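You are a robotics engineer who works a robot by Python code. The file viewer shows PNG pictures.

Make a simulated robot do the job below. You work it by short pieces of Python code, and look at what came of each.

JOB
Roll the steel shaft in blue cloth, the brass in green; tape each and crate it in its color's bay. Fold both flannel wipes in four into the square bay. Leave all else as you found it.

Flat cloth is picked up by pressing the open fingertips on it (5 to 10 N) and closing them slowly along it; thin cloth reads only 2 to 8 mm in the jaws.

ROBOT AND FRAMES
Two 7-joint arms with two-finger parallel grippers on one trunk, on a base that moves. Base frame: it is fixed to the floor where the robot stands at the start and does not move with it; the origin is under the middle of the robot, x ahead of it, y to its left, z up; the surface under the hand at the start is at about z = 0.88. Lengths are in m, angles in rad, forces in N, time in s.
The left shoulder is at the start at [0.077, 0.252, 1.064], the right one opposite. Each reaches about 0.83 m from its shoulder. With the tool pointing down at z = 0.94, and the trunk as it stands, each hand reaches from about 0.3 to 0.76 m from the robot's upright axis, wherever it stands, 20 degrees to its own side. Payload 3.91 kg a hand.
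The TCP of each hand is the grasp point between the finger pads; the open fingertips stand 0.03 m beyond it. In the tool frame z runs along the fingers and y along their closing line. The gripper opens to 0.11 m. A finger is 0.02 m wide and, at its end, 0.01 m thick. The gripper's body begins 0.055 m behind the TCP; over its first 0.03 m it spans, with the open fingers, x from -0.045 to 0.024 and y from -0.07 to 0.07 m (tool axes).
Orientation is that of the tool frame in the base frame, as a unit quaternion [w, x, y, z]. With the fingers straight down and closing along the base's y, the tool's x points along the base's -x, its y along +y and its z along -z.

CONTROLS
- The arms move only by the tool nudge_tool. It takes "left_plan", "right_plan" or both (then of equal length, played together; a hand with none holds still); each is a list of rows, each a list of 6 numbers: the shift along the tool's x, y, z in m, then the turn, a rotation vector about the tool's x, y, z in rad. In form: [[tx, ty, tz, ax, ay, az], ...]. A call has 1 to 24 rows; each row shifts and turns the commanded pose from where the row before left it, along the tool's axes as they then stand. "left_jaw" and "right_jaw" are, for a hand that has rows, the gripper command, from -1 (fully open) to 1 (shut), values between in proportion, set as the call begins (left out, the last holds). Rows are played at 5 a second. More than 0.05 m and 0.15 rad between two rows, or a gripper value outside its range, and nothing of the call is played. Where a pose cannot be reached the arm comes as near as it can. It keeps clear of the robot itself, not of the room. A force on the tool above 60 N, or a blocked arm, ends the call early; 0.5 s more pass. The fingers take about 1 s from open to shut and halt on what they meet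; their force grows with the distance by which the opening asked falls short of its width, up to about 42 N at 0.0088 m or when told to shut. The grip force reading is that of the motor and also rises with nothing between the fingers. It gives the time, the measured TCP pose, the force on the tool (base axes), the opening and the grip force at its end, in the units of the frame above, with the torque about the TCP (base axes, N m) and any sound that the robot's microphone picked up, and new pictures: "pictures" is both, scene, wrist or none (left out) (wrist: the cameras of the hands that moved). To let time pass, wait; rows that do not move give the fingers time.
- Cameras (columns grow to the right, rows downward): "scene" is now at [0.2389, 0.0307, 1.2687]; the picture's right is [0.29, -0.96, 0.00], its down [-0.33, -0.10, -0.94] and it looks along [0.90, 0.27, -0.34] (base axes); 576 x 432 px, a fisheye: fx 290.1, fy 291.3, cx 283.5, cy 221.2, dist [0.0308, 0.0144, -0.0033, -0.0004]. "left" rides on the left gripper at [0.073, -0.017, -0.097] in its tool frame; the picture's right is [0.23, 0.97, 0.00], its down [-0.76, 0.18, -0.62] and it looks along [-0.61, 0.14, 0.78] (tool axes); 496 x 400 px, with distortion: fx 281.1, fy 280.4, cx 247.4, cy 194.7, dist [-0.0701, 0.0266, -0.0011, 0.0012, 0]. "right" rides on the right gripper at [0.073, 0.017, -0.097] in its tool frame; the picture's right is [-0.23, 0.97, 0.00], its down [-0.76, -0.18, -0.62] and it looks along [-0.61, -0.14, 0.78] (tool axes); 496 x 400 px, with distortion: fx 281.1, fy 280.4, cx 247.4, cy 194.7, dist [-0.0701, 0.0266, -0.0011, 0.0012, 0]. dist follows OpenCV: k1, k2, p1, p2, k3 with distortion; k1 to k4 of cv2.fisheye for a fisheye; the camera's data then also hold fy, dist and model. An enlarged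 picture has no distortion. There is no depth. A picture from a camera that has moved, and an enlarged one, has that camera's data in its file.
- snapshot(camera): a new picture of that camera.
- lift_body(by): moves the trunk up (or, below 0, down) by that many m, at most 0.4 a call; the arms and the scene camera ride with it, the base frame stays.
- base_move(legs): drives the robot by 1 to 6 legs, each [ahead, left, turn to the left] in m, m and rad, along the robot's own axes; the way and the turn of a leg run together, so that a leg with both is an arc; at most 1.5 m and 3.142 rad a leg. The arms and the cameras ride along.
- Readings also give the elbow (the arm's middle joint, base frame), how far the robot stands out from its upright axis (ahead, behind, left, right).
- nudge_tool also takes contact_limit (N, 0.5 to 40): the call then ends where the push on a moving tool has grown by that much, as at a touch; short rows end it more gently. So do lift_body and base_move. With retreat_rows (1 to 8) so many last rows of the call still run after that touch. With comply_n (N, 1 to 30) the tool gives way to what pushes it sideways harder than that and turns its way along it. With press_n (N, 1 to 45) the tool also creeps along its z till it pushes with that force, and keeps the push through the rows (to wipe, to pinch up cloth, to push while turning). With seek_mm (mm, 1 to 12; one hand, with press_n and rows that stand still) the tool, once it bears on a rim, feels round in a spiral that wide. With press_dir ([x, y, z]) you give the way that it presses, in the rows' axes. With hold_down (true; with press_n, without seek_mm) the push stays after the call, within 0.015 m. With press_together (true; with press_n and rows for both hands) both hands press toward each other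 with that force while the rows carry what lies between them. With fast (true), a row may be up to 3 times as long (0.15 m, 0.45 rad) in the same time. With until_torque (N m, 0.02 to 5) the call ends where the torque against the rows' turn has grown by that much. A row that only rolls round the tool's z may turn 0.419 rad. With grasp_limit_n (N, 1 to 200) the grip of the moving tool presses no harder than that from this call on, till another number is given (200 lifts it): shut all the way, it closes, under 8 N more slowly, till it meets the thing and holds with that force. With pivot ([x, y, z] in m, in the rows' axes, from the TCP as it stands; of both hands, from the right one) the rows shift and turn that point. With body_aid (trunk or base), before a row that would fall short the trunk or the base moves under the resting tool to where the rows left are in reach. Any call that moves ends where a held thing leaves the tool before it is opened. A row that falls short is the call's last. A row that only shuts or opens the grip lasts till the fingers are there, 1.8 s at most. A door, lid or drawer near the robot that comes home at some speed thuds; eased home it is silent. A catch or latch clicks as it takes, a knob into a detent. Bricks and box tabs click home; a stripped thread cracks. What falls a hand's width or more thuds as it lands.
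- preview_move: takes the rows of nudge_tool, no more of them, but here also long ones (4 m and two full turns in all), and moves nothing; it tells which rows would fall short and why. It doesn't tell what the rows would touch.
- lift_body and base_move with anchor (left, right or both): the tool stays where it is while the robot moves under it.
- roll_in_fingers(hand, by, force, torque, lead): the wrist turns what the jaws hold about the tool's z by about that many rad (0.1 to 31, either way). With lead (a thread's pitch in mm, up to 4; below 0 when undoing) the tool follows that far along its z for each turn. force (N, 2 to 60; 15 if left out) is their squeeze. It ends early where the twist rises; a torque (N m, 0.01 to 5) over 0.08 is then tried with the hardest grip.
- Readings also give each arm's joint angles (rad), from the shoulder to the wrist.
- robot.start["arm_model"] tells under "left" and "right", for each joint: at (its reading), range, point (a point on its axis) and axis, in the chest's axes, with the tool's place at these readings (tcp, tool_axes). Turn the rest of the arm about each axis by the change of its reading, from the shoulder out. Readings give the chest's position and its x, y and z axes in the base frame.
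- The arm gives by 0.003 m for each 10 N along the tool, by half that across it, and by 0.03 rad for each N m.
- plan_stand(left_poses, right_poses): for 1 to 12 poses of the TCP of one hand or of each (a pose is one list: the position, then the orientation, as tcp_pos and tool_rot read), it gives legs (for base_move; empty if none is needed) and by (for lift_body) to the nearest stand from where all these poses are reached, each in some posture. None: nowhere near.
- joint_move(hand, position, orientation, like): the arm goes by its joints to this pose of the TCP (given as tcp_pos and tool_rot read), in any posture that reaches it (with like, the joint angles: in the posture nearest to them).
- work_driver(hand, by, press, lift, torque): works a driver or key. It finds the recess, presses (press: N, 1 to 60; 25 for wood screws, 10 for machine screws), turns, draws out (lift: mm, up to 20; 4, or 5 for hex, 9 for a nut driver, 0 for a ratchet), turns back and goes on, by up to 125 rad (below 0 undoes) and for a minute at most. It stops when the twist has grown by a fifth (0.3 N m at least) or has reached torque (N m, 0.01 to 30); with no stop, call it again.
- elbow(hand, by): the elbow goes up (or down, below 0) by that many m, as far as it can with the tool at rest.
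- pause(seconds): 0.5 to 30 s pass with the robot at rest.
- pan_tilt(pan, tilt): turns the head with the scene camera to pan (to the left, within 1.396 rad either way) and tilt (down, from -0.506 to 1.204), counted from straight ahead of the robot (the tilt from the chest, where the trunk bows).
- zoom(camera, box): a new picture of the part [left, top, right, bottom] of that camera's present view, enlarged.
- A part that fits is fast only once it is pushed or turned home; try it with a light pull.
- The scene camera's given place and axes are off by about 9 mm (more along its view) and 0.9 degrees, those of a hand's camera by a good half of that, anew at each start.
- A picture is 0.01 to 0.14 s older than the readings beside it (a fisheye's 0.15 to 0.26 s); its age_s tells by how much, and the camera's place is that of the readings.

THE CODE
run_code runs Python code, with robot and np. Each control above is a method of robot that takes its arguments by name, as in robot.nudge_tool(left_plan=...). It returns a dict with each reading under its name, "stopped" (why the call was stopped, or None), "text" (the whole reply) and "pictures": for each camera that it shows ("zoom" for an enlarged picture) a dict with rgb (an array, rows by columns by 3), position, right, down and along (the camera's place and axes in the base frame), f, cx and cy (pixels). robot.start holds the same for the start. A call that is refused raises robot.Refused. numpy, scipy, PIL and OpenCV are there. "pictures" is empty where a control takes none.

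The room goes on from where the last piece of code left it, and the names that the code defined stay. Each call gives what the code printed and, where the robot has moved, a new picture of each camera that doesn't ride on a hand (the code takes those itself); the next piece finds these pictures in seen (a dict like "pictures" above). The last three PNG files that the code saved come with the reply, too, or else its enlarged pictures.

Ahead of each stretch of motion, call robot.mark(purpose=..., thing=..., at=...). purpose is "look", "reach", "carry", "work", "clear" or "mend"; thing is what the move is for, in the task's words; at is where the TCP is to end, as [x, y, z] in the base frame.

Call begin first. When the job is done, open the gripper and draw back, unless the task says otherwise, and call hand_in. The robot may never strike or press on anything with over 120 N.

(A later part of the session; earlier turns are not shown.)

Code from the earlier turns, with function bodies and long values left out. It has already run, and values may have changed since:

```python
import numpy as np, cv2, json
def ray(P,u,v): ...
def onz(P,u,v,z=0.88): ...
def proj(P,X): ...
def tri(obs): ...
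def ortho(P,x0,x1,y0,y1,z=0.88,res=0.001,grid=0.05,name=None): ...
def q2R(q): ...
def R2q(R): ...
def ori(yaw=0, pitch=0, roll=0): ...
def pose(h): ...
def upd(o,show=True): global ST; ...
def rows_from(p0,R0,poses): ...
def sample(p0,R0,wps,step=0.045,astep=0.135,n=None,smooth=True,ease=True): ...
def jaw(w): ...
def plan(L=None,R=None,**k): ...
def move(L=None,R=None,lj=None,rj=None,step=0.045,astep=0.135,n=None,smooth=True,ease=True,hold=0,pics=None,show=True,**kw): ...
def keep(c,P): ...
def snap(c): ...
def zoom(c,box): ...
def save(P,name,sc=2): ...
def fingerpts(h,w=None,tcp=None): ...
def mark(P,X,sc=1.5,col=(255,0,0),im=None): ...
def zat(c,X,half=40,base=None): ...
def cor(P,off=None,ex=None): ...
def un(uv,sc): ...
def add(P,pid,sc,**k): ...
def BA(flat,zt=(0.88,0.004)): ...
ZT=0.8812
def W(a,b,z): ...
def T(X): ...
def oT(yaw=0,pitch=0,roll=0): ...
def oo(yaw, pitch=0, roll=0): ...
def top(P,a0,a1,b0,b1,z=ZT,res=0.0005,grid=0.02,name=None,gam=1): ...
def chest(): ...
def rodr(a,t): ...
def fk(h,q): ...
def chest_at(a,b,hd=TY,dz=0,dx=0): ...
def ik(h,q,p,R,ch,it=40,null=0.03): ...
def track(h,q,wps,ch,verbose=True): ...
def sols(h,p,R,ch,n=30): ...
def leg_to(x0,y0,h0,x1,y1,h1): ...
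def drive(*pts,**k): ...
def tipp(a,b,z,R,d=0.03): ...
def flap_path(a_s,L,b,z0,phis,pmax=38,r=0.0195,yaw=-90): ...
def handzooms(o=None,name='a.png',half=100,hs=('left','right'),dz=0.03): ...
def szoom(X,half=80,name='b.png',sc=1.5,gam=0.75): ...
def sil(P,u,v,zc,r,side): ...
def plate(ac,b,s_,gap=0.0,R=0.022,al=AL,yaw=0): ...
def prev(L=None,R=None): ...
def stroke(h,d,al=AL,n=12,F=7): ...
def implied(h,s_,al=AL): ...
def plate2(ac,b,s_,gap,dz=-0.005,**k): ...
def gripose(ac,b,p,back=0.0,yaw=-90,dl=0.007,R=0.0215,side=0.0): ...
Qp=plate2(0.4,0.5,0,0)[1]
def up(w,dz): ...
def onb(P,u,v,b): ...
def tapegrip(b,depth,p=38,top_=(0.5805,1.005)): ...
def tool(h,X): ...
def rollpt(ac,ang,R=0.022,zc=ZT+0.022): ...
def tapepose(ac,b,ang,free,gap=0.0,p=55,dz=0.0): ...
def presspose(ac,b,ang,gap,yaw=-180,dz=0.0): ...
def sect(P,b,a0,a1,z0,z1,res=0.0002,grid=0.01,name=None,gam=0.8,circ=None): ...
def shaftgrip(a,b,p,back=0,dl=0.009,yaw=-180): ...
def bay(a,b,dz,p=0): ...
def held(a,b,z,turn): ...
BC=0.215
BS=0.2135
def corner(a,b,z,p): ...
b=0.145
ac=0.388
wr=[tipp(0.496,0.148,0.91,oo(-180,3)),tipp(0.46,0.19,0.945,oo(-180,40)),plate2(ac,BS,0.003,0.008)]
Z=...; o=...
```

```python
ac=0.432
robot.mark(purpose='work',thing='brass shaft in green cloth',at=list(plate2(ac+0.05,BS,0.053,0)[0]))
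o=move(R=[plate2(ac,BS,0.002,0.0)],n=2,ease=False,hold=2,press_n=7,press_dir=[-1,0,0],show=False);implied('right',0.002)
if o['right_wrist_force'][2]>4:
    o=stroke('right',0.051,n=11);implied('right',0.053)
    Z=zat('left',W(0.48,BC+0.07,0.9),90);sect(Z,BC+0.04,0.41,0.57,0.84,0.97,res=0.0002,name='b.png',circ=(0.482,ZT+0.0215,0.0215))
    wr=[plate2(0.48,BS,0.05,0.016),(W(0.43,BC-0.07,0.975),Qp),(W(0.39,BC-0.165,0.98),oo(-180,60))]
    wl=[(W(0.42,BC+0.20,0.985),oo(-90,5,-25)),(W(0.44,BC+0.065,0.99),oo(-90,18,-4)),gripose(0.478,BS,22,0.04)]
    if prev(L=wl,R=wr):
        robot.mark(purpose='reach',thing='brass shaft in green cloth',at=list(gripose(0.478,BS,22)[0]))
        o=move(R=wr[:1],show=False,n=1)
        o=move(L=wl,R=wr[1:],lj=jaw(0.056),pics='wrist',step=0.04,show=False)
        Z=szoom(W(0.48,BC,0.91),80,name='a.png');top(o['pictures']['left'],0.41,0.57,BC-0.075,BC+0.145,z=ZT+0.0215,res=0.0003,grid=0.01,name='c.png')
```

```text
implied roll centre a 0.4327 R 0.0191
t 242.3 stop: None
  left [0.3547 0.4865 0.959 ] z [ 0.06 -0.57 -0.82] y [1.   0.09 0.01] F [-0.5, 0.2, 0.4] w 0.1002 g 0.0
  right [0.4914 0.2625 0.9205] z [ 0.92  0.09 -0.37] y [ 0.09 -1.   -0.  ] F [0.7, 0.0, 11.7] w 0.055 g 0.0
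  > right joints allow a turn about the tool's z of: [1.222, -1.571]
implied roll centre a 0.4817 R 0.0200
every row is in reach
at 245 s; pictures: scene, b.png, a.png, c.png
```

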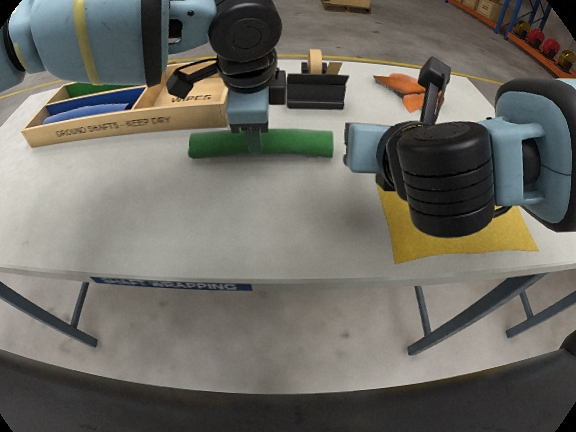

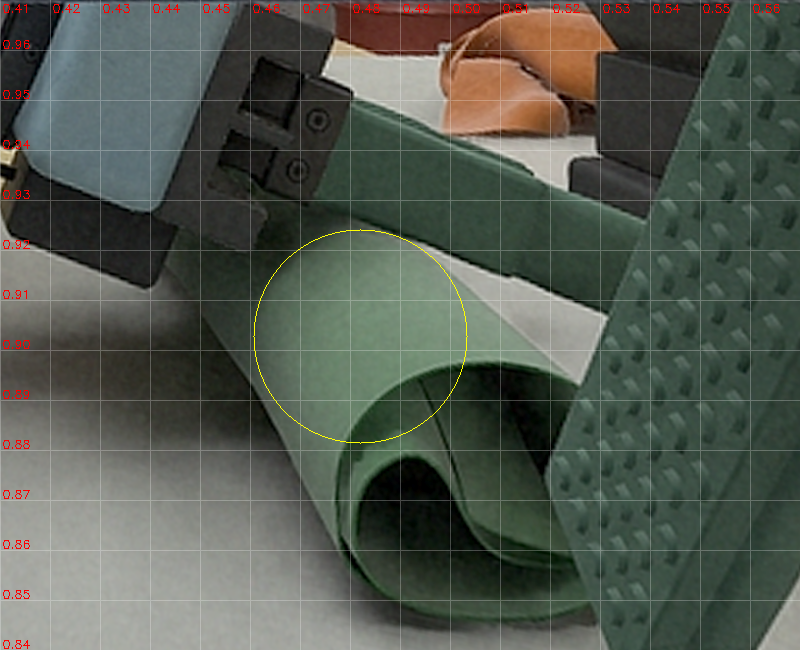

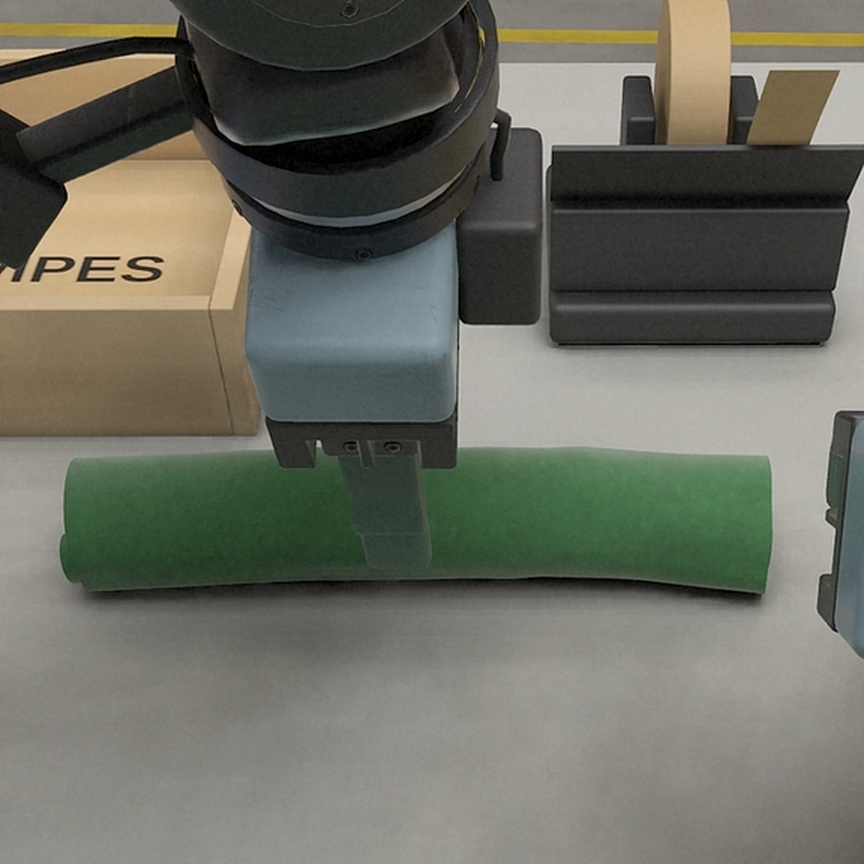

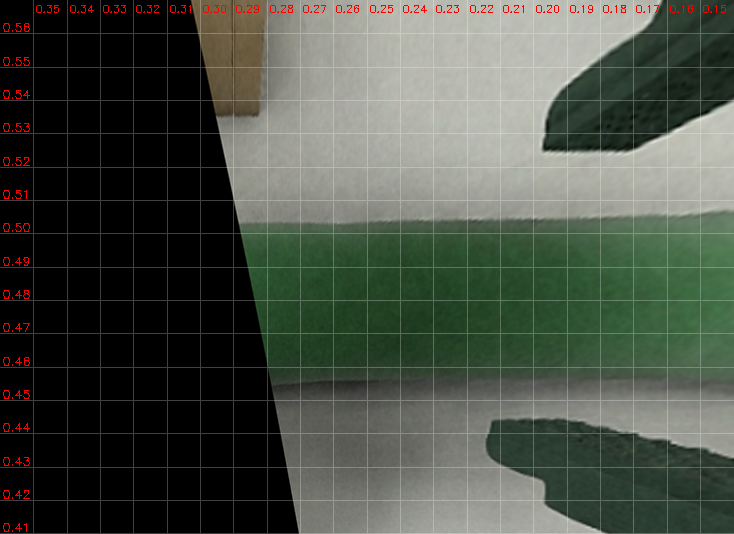

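```python
ac=0.480
o=move(L=[gripose(ac,BS,23,0.022,side=0.001),gripose(ac,BS,23,side=0.002)],step=0.012,contact_limit=6,show=False);print(o['stopped'])
if not o['stopped']:
    o=move(L=[gripose(ac,BS,23)],n=1,lj=1,hold=2,show=False);print(o['left_gripper_width'])
    if o['left_gripper_width']>0.038:
        wl=[up(gripose(0.47,BS,19),0.006),up(gripose(0.425,BS,0),0.008),up(gripose(0.377,BS,-24),0.004),up(gripose(0.37,BS,-26),-0.0005)]
        robot.mark(purpose='work',thing='brass shaft in green cloth',at=list(wl[-1][0]))
        o=move(L=wl,step=0.02,astep=0.1)
        robot.mark(purpose='clear',thing='brass shaft in green cloth',at=list(W(0.40,BC+0.235,0.96)))
        o=upd(robot.nudge_tool(left_plan=[[0]*6],left_jaw=jaw(0.052)),False)
        o=move(L=[gripose(0.37,BS,-26,0.042)],step=0.025,pics='wrist',show=False)
        top(o['pictures']['left'],0.29,0.45,BC-0.09,BC+0.13,z=ZT+0.0215,res=0.0003,grid=0.01,name='c.png');Z=szoom(W(0.37,BC,0.91),90,name='a.png')
        wl=[(W(0.405,BC+0.085,0.985),oo(-90,-18,-5)),(W(0.40,BC+0.215,0.975),oo(-90,0,-25)),(W(0.40,BC+0.235,0.96),oo(-90,0,-35))]
        wr=[(W(0.385,BC-0.135,0.975),oo(-180,62)),(W(0.37,BC-0.065,0.96),oo(-180,66)),plate2(0.369,BS,0.003,0.008)]
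        if prev(L=wl,R=wr):
            robot.mark(purpose='reach',thing='brass shaft in green cloth',at=list(wr[-1][0]))
            o=move(L=wl,R=wr,lj=jaw(0.10),step=0.04,show=False)
            Z=zat('left',W(0.37,BC+0.07,0.9),90);sect(Z,BC+0.04,0.30,0.46,0.83,0.97,res=0.0002,name='b.png',circ=(0.369,ZT+0.0215,0.0215))
```

```text
None
0.0406
t 251.8 stop: None
  left [0.3583 0.2484 0.9248] z [-0.43 -0.04 -0.9 ] y [ 0.9   0.09 -0.43] F [0.2, 0.3, -9.4] w 0.0406 g 40.9
  right [0.3832 0.0876 0.9791] z [ 0.86  0.08 -0.5 ] y [ 0.09 -1.   -0.01] F [0.1, 0.2, -0.1] w 0.055 g 0.0
  > left joints allow a turn about the tool's z of: [2.443, -3.84]
every row is in reach
at 256 s; pictures: scene, c.png, a.png, b.png
```

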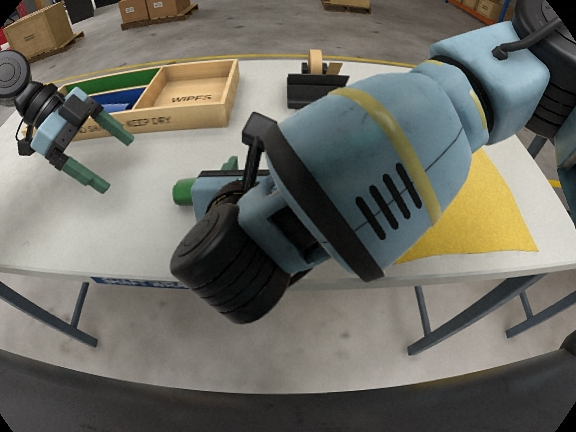

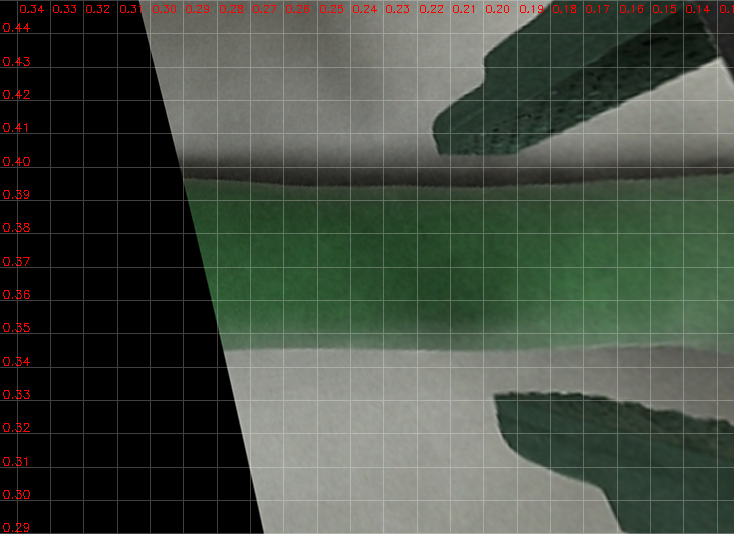

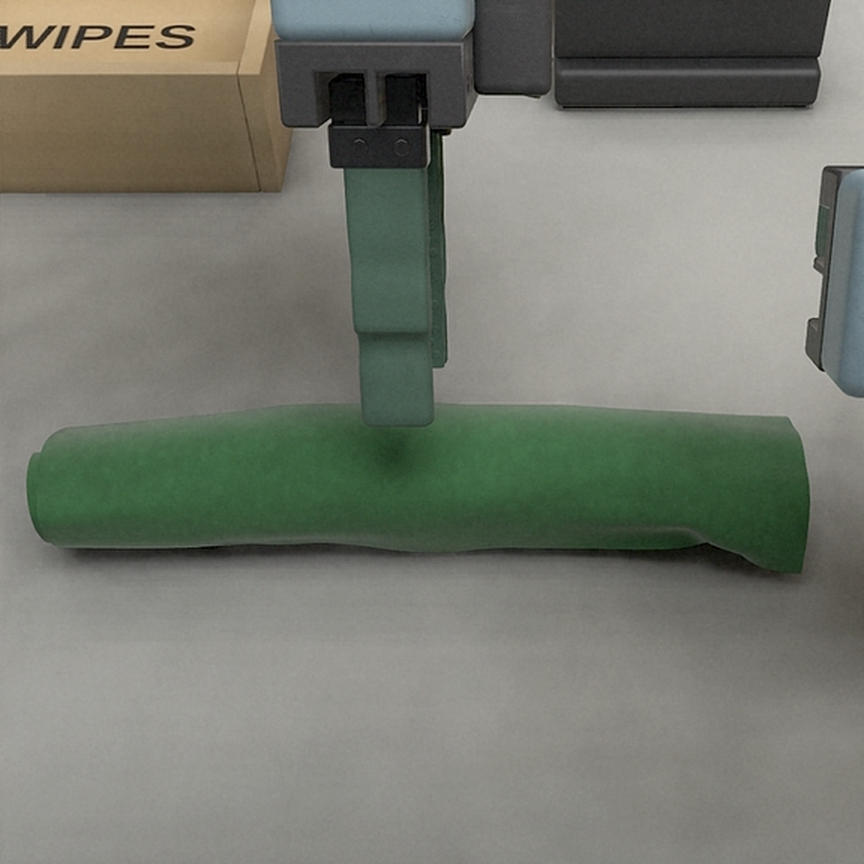

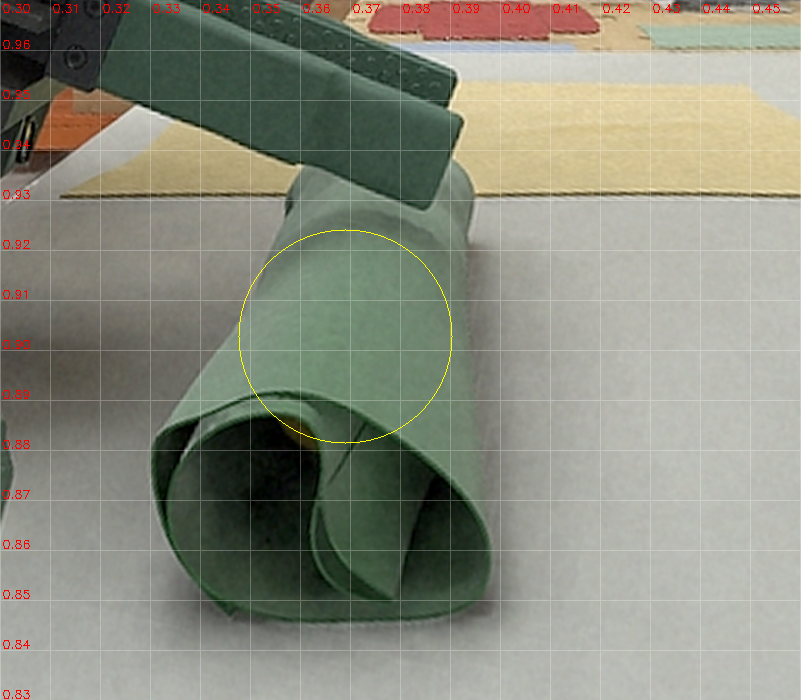

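```python
robot.mark(purpose='work',thing='brass shaft in green cloth',at=list(plate2(0.402,BS,0.034,0)[0]))
o=move(R=[plate2(0.3705,BS,0.003,0.001)],n=2,ease=False,hold=2,press_n=10,press_dir=[-1,0,0],show=False);implied('right',0.003)
if o['right_wrist_force'][2]>4:
    o=stroke('right',0.032,n=9,F=10);implied('right',0.035)
Z=zat('left',W(0.40,BC+0.07,0.9),90);sect(Z,BC+0.04,0.33,0.49,0.83,0.97,res=0.0002,name='b.png',circ=(0.401,ZT+0.0215,0.0215))
```

```text
implied roll centre a 0.3709 R 0.0193
t 259.3 stop: None
  left [0.3547 0.487  0.9599] z [ 0.06 -0.57 -0.82] y [ 0.99  0.1  -0.  ] F [-0.8, -0.3, 0.3] w 0.0998 g 0.0
  right [0.3946 0.2533 0.9255] z [ 0.93  0.09 -0.36] y [ 0.1  -1.    0.01] F [2.4, 2.2, 14.4] w 0.0549 g 0.0
  > right joints allow a turn about the tool's z of: [1.222, -1.396]
implied roll centre a 0.4016 R 0.0191
at 259 s; pictures: scene, b.png
```

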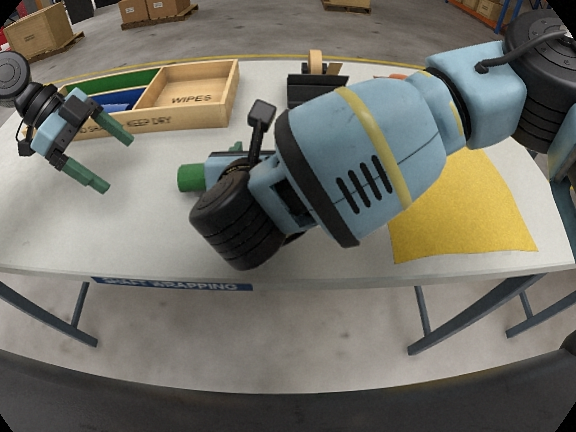

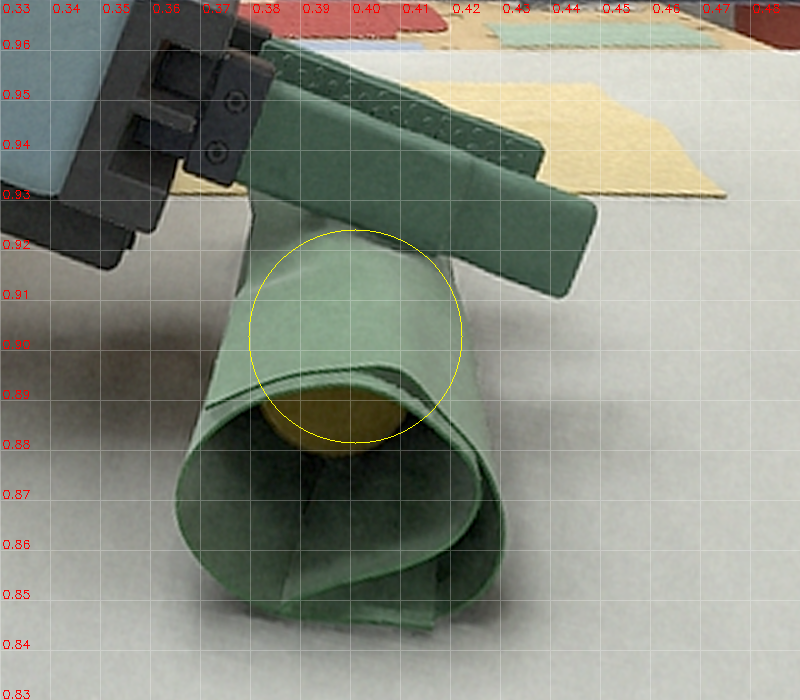

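```python
robot.mark(purpose='clear',thing='brass shaft in green cloth',at=list(plate2(0.401,BS,0.03,0.025)[0]))
o=move(R=[plate2(0.402,BS,0.035,0.005),plate2(0.401,BS,0.033,0.024)],step=0.01,show=False)
Z=zat('left',W(0.40,BC+0.07,0.9),90);sect(Z,BC,0.33,0.49,0.83,0.97,res=0.0002,name='c.png',circ=(0.398,ZT+0.0215,0.0215))
TB=0.082
wr=[(W(0.46,0.15,1.03),oo(-135,50)),tapegrip(TB,-0.012,top_=(0.582,1.0055))]
if prev(R=wr):
    robot.mark(purpose='reach',thing='tape strip',at=list(tapegrip(TB,0.015)[0]))
    o=move(R=wr,rj=jaw(0.025),pics='wrist',step=0.04)
    B=o['pictures']['right'];Zt=zat('right',W(0.595,TB,0.985),70,B)
    pts=[W(0.582,TB+.012,1.0055),W(0.582,TB-.012,1.0055),W(0.611,TB+.012,0.967),W(0.611,TB-.012,0.967),W(0.623,TB+.012,0.953)]
    save(mark(cor(Zt),np.vstack([pts,fingerpts('right')]),2),'b.png',1);Z=szoom(W(0.58,TB,1.0),40,name='a.png')
```

```text
every row is in reach
t 263.7 stop: None
  left [0.3554 0.4869 0.9597] z [ 0.06 -0.57 -0.82] y [ 0.99  0.1  -0.  ] F [-0.5, -0.2, 0.4] w 0.0998 g 0.0
  right [0.5458 0.1352 1.0375] z [ 0.61  0.07 -0.79] y [0.78 0.08 0.62] F [-0.3, 0.1, 0.0] w 0.025 g 0.2
  > right joints allow a turn about the tool's z of: [3.491, -2.443]
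at 264 s; pictures: scene, c.png, b.png, a.png
```

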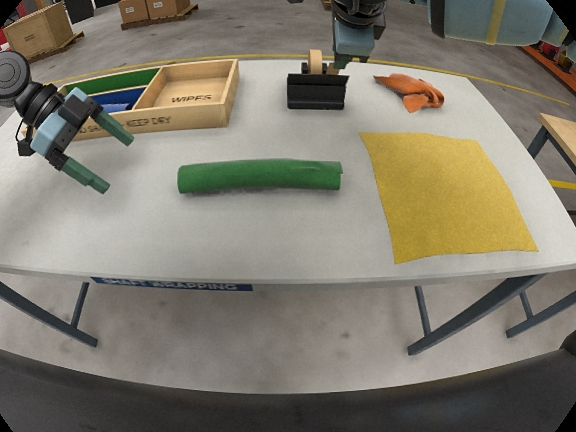

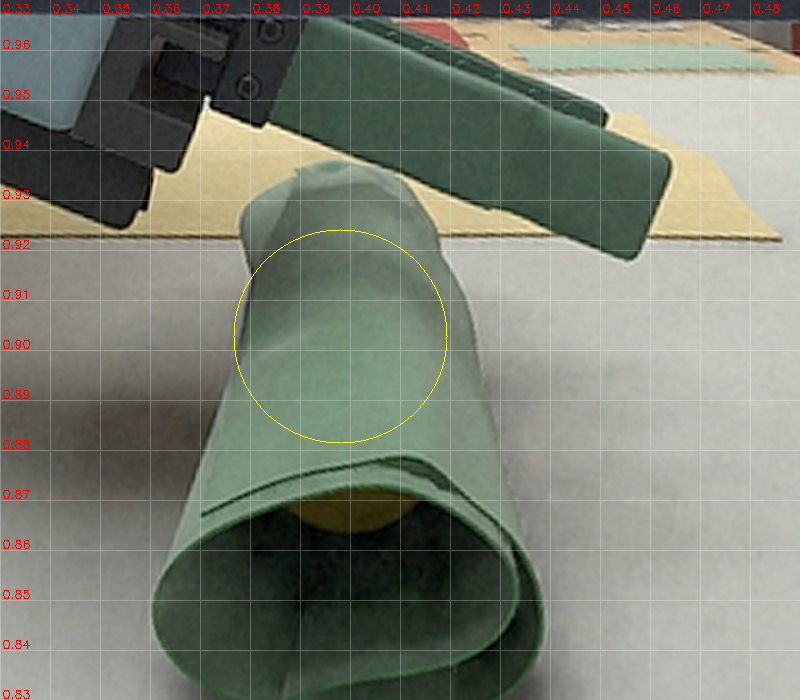

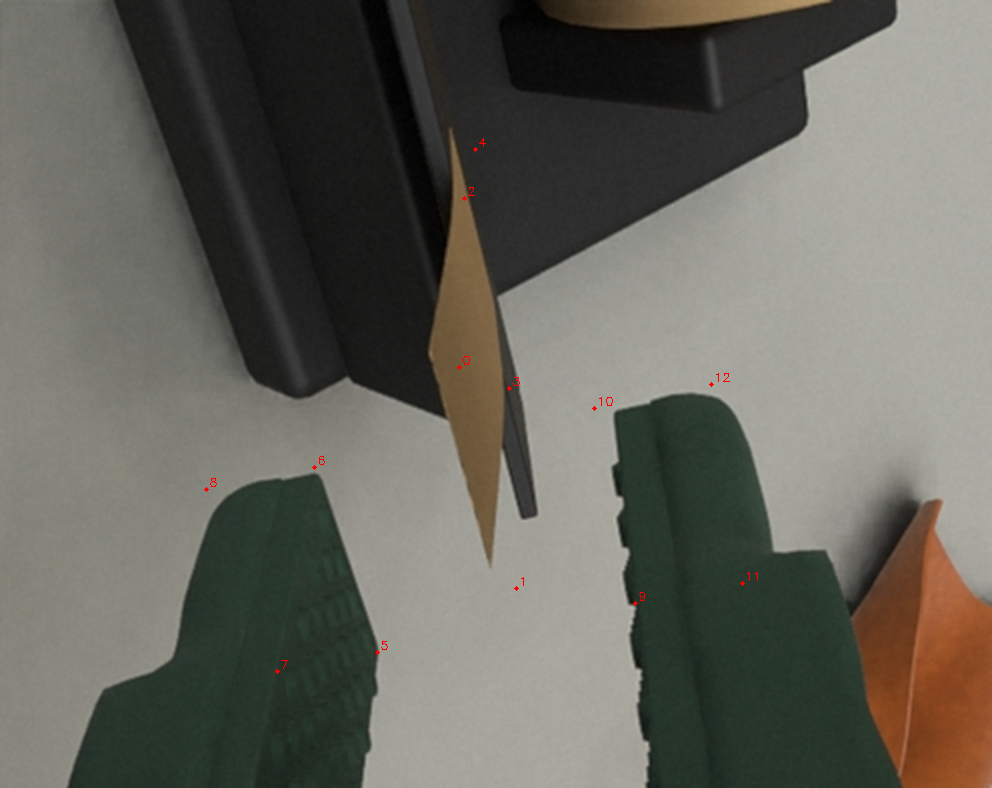

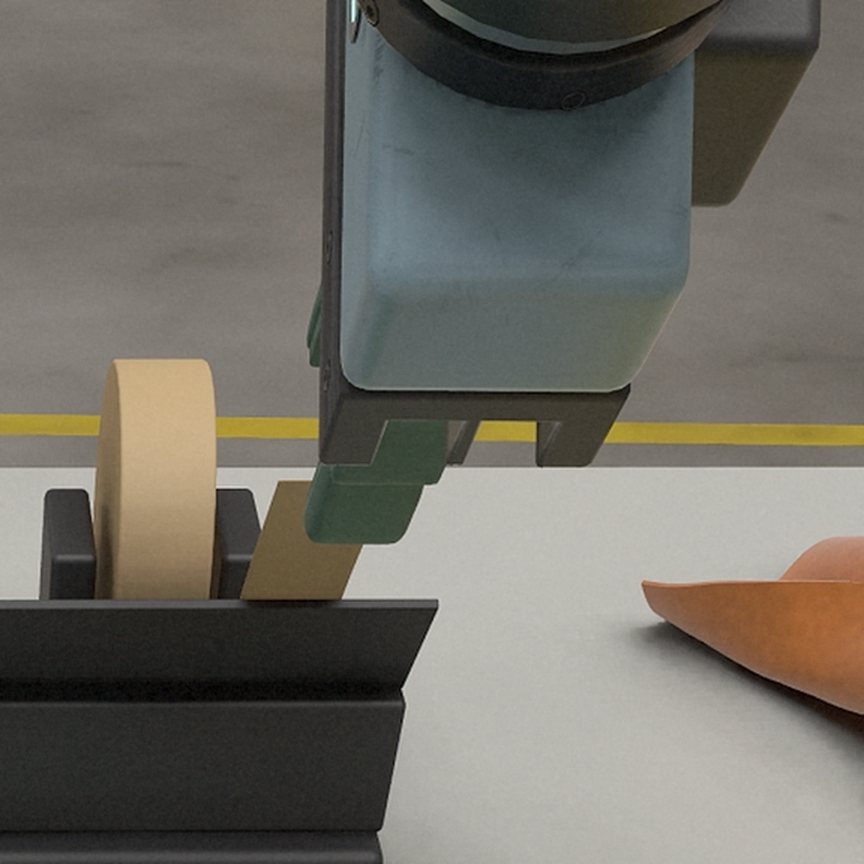

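```python
Xx,e=tri([(cor(Zt),*un((429,353),2)),(cor(Z),*un((279,482),1.5))]);t_=tool('right',Xx);print(t_,e,T(Xx))
d=np.array([np.clip(t_[0]-0.012,-0.003,0.004),np.clip(t_[1]-0.001,-0.005,0.002),np.clip(t_[2]-0.03+0.014,0.022,0.032)]);print(d)
o=upd(robot.nudge_tool(right_plan=[[d[0],d[1],d[2]*0.4,0,0,0],[0,0,d[2]*0.4,0,0,0],[0,0,d[2]*0.2,0,0,0]]),False)
o=upd(robot.nudge_tool(right_plan=[[0]*6],right_jaw=1,pictures='wrist'))
p0=T(pose('right')[0]+pose('right')[1].apply([0,0,0.03]));print(p0)
Zt=zat('right',W(0.595,TB,0.985),70,keep('right',o['pictures']['right']));save(Zt,'b.png')
```

```text
[ 0.0105 -0.0021  0.0456] [0.0011, 0.0011] [0.5825 0.0931 1.0003]
[-0.0015 -0.0031  0.0296]
t 265.3 stop: None
  left [0.3554 0.487  0.9596] z [ 0.06 -0.57 -0.82] y [ 0.99  0.1  -0.  ] F [-0.6, -0.2, 0.2] w 0.0998 g 0.0
  right [0.5623 0.1351 1.0123] z [ 0.61  0.07 -0.79] y [0.78 0.08 0.62] F [-0.3, -0.1, -0.1] w 0.0014 g 41.6
  > right joints allow a turn about the tool's z of: [3.491, -2.443]
[0.5912 0.0808 0.9887]
at 265 s; pictures: scene, b.png
```

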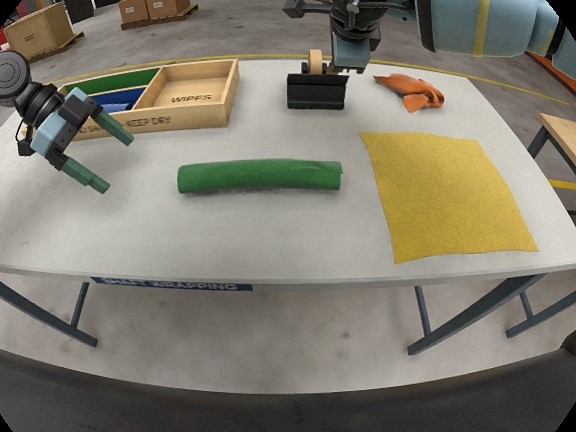

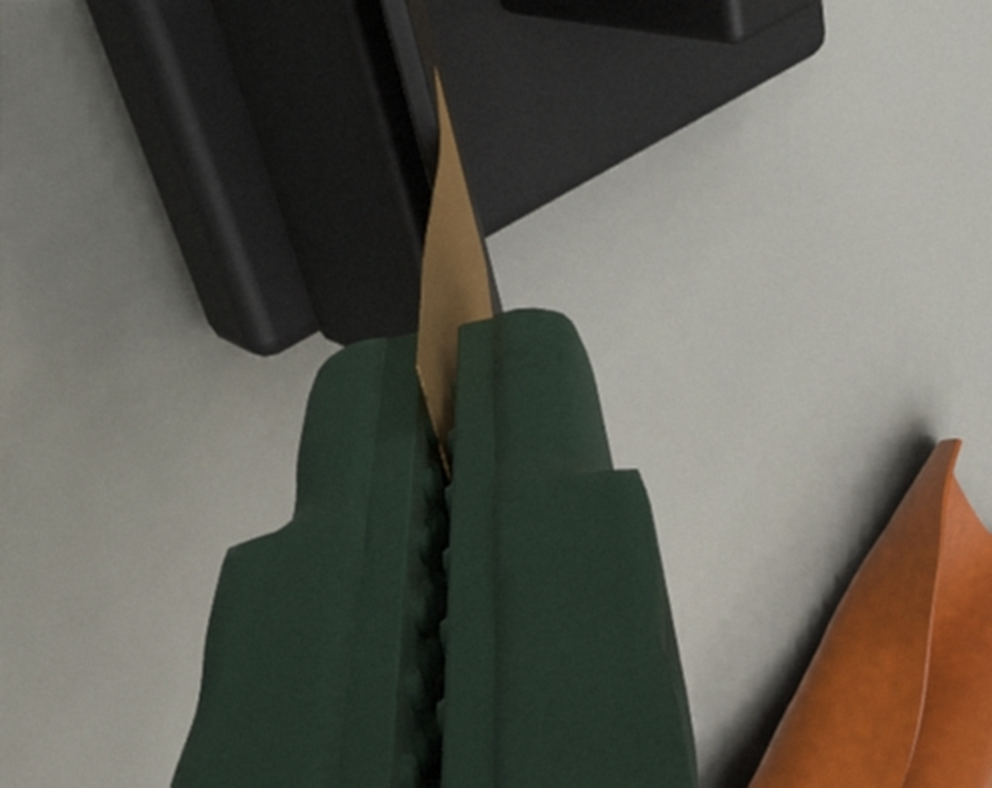

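```python
b=p0[1]
wr=[tipp(0.598,b,0.9935,oo(-90,36)),tipp(0.608,b,0.9958,oo(-90,32)),tipp(0.620,b,0.995,oo(-90,26)),tipp(0.626,b,1.0005,oo(-90,24)),tipp(0.629,b,1.022,oo(-90,24))]
robot.mark(purpose='work',thing='tape strip',at=list(wr[-1][0]))
o=move(R=wr,step=0.006,astep=0.05,contact_limit=10,pics='wrist')
Zt=zat('right',W(0.62,TB,0.99),80,o['pictures']['right']);save(Zt,'b.png');Z=szoom(W(0.62,TB,0.99),36,name='a.png')
```

```text
t 268.8 stop: None
  left [0.3554 0.4869 0.9595] z [ 0.06 -0.57 -0.82] y [ 0.99  0.1  -0.  ] F [-0.4, -0.1, 0.3] w 0.0998 g 0.0
  right [0.6059 0.1397 1.0496] z [ 0.41  0.04 -0.91] y [0.91 0.09 0.41] F [0.0, 0.2, -0.5] w 0.0014 g 41.9
  > right joints allow a turn about the tool's z of: [4.014, -1.92]
at 269 s; pictures: scene, b.png, a.png
```

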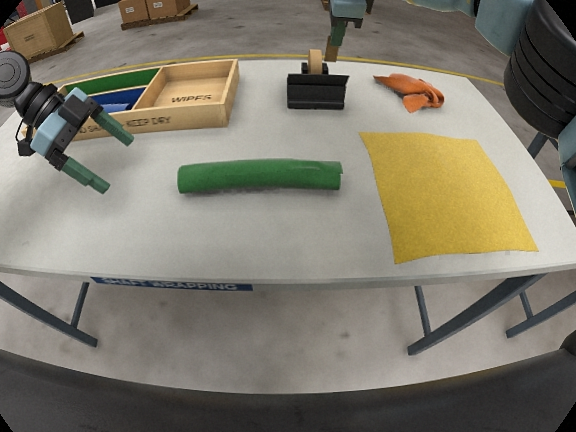

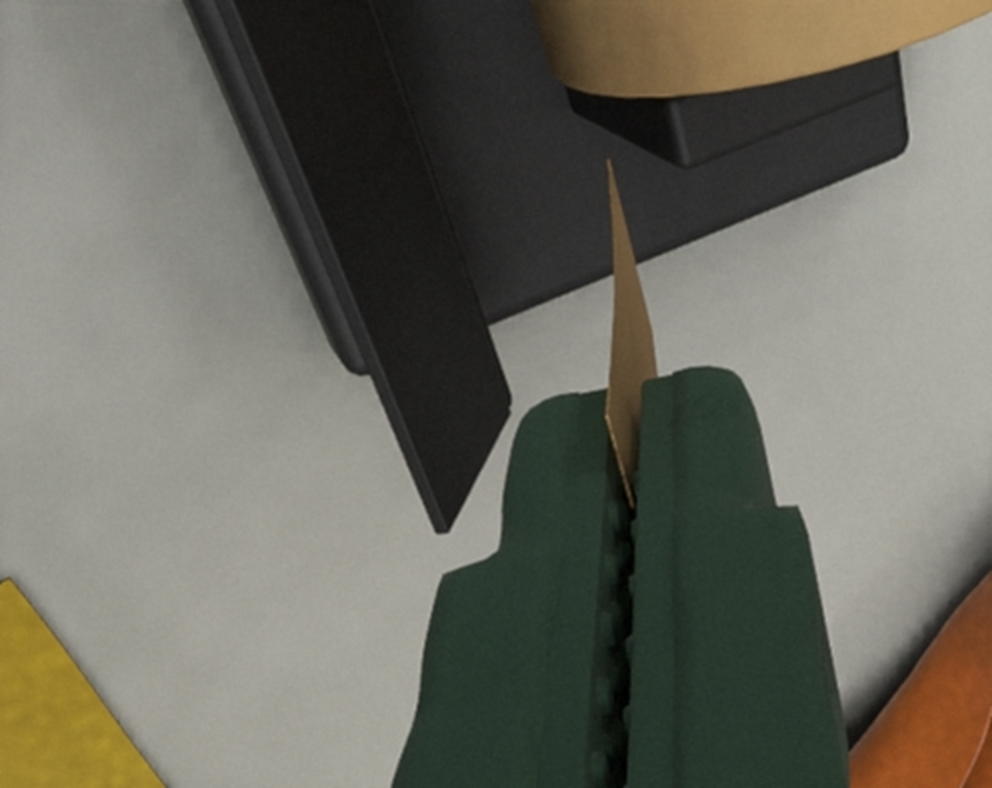

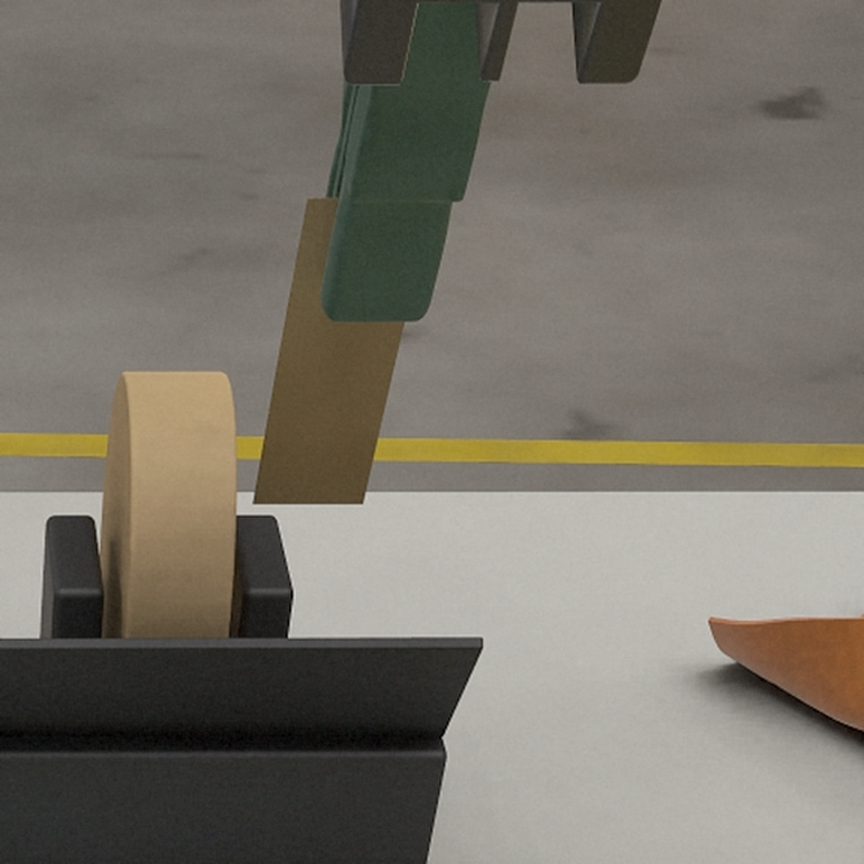

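```python
Z=szoom(W(0.40,BC,0.91),85,name='b.png')
bt=BS-0.003
wr=[tipp(0.60,0.10,1.06,oo(-90,30)),tipp(0.46,0.17,1.025,oo(-90,48)),tipp(0.367,bt,0.962,oo(-90,58))]
if prev(R=wr+[tipp(0.355,bt,0.93,oo(-90,60)),tipp(0.34,bt,0.91,oo(-90,52))]):
    robot.mark(purpose='carry',thing='tape strip',at=list(wr[-1][0]))
    o=move(R=wr,step=0.04)
    Z=zat('left',W(0.39,BS,0.925),55);sect(Z,BS,0.33,0.47,0.875,0.98,res=0.00015,name='a.png',circ=(0.401,ZT+0.022,0.022))
    Zt=zat('right',W(0.40,BS,0.925),110);save(Zt,'c.png')
```

```text
every row is in reach
t 271.2 stop: None
  left [0.3554 0.4869 0.9596] z [ 0.06 -0.57 -0.82] y [ 0.99  0.1  -0.  ] F [-0.6, -0.2, 0.3] w 0.0998 g 0.1
  right [0.3194 0.2435 0.9791] z [ 0.84  0.08 -0.54] y [0.53 0.04 0.84] F [-0.1, 0.0, 0.0] w 0.0014 g 41.5
  > right joints allow a turn about the tool's z of: [2.793, -1.396]
at 271 s; pictures: scene, b.png, a.png, c.png
```

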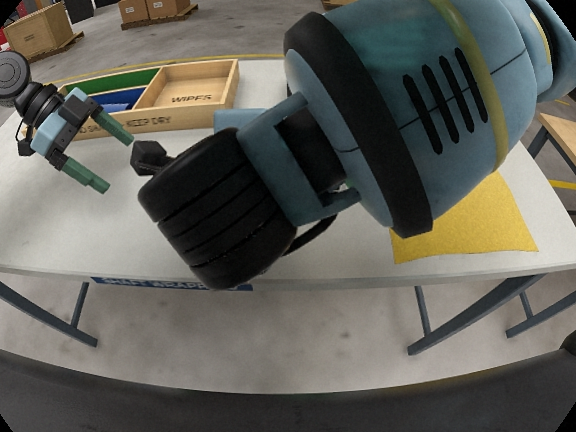

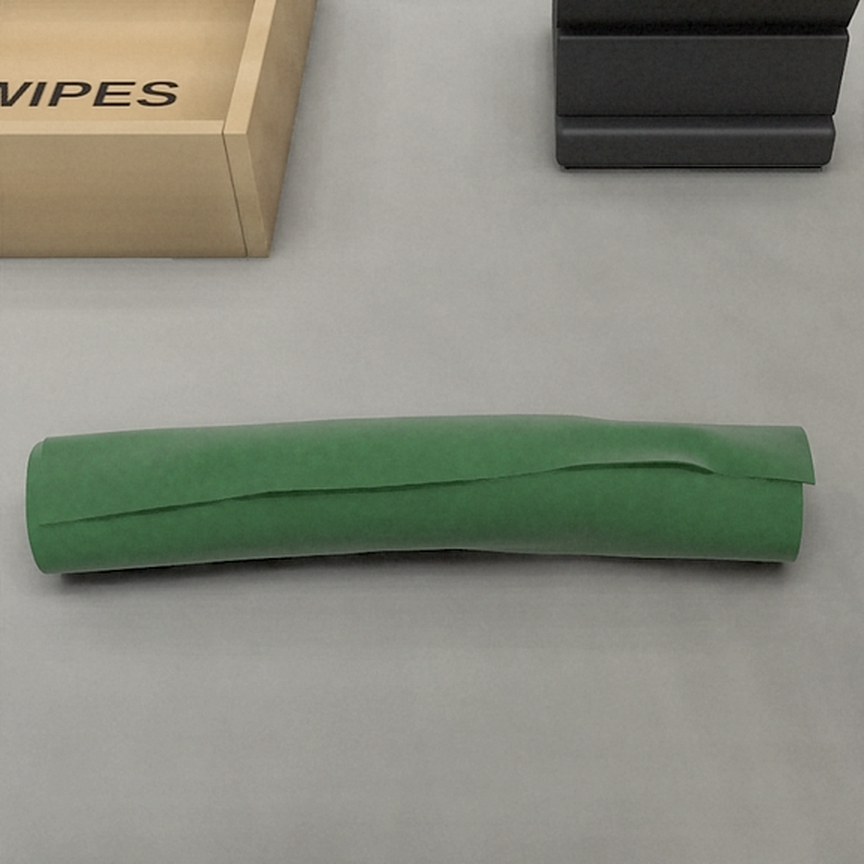

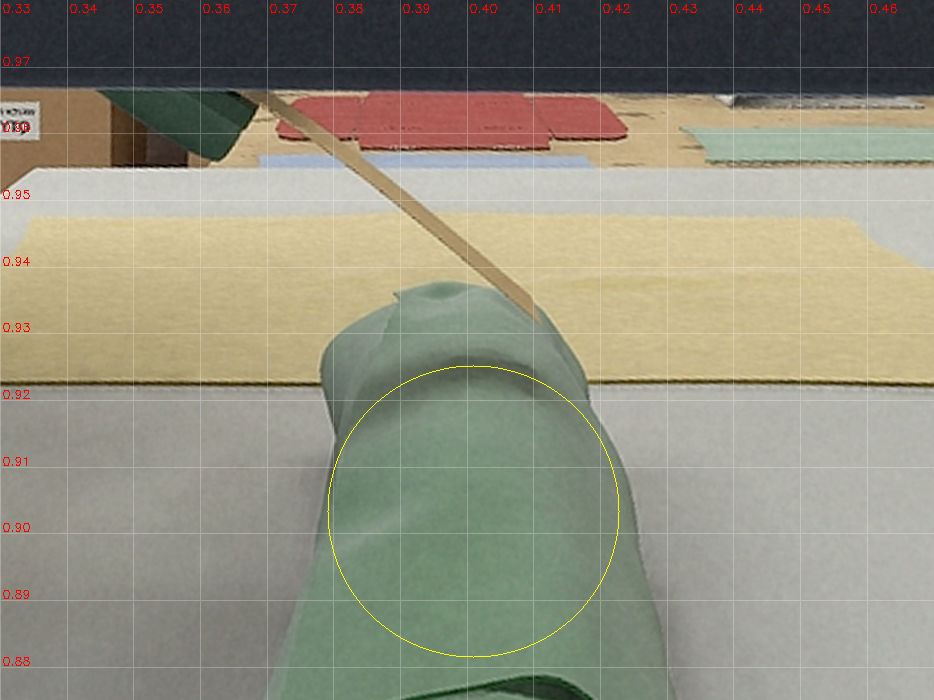

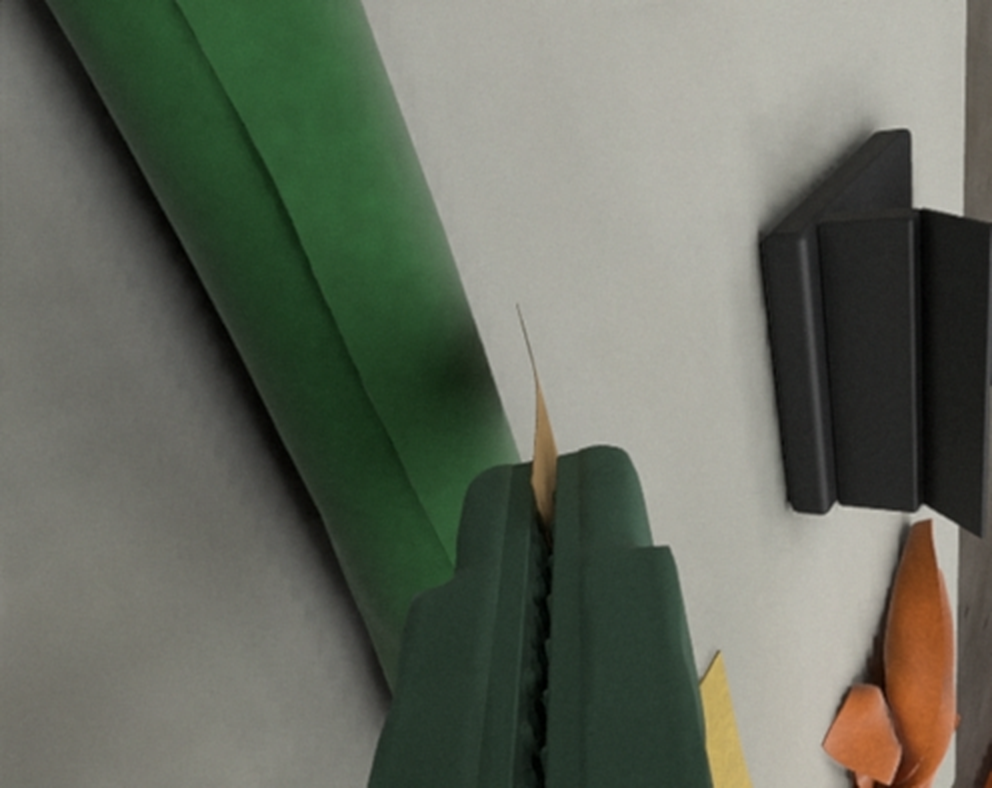

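```python
wr=[tipp(0.3665,bt,0.952,oo(-90,58)),tipp(0.3595,bt,0.939,oo(-90,58)),tipp(0.356,bt,0.925,oo(-90,57))]
robot.mark(purpose='work',thing='tape strip',at=list(wr[-1][0]))
o=move(R=wr,step=0.008,show=False)
Z=zat('left',W(0.39,BS,0.925),55);sect(Z,BS,0.33,0.47,0.875,0.98,res=0.00015,name='a.png',circ=(0.401,ZT+0.022,0.022))
```

```text
at 273 s; pictures: scene, a.png
```

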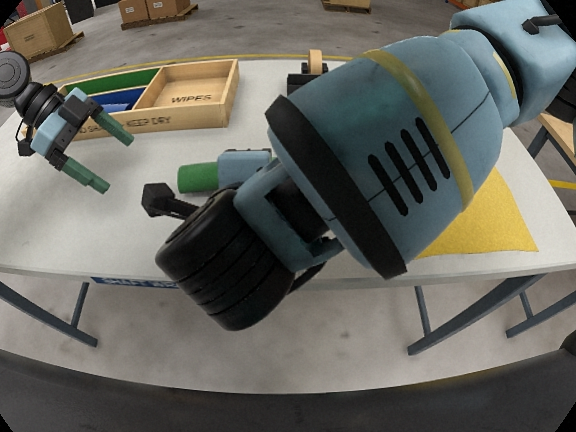

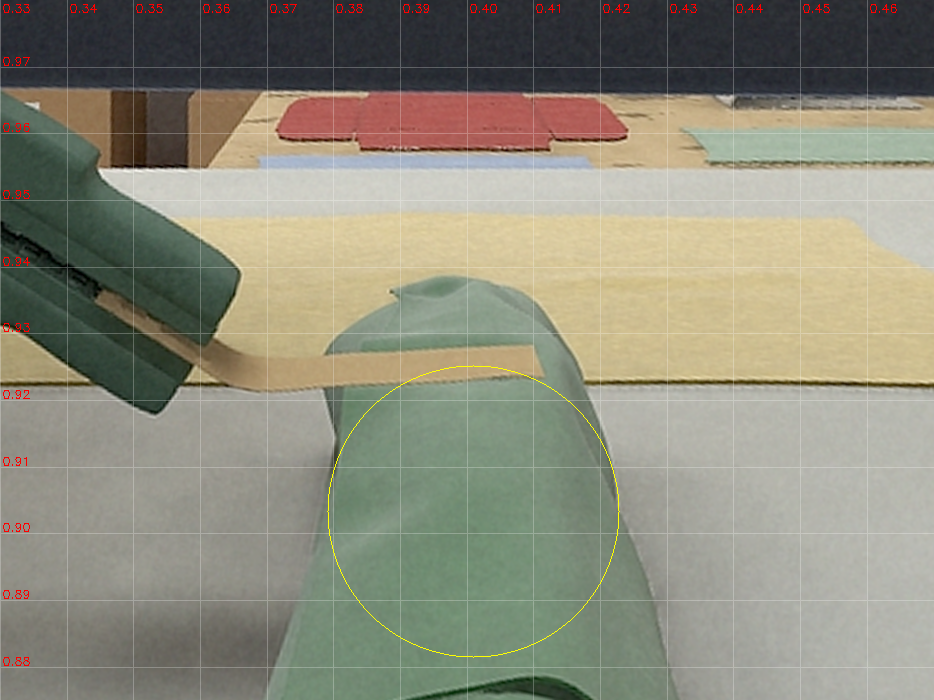

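```python
ac=0.401
wl=[(W(0.415,BC+0.165,0.99),oo(-115,-6,-20)),presspose(ac,BS+0.055,190,0.04,-165),presspose(ac,BS,190,0.012)]
if prev(L=wl+[presspose(ac,BS,190,-0.002)]):
    robot.mark(purpose='work',thing='tape strip',at=list(presspose(ac,BS,190,0)[0]))
    o=move(L=wl,lj=1,step=0.04,show=False)
    o=move(L=[presspose(ac,BS,190,0.003)],n=2,ease=False,hold=4,press_n=9)
    Zt=zat('right',W(0.39,BS,0.92),100);save(Zt,'a.png')
    if o['left_wrist_force'][2]>5:
        wr=[tipp(0.352,bt,0.915,oo(-90,54)),tipp(0.340,bt,0.908,oo(-90,52))]
        robot.mark(purpose='clear',thing='tape strip',at=list(wr[-1][0]))
        o=move(R=wr,rj=jaw(0.024),step=0.005,contact_limit=8,pics='wrist')
        Zt=zat('right',W(0.38,BS,0.92),100);save(Zt,'b.png')
```

```text
every row is in reach
t 277.5 stop: None
  left [0.3869 0.2524 0.9543] z [-0.17 -0.02 -0.99] y [ 0.1 -1.   0. ] F [-0.3, -0.1, 8.8] w 0.0 g 33.2
  right [0.3092 0.2403 0.9409] z [ 0.84  0.08 -0.54] y [0.54 0.05 0.84] F [0.3, 0.2, -0.2] w 0.0014 g 41.9
  > left joints allow a turn about the tool's z of: [0.873, -5.411]
t 279.0 stop: None
  left [0.3869 0.2525 0.9544] z [-0.17 -0.02 -0.99] y [ 0.1 -1.   0. ] F [0.4, 0.1, 8.3] w 0.0 g 32.5
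  right [0.2948 0.2399 0.9269] z [ 0.78  0.08 -0.62] y [0.61 0.07 0.79] F [-0.2, 0.0, 0.2] w 0.0235 g 0.1
  > right joints allow a turn about the tool's z of: [2.793, -1.571]
at 279 s; pictures: scene, a.png, b.png
```

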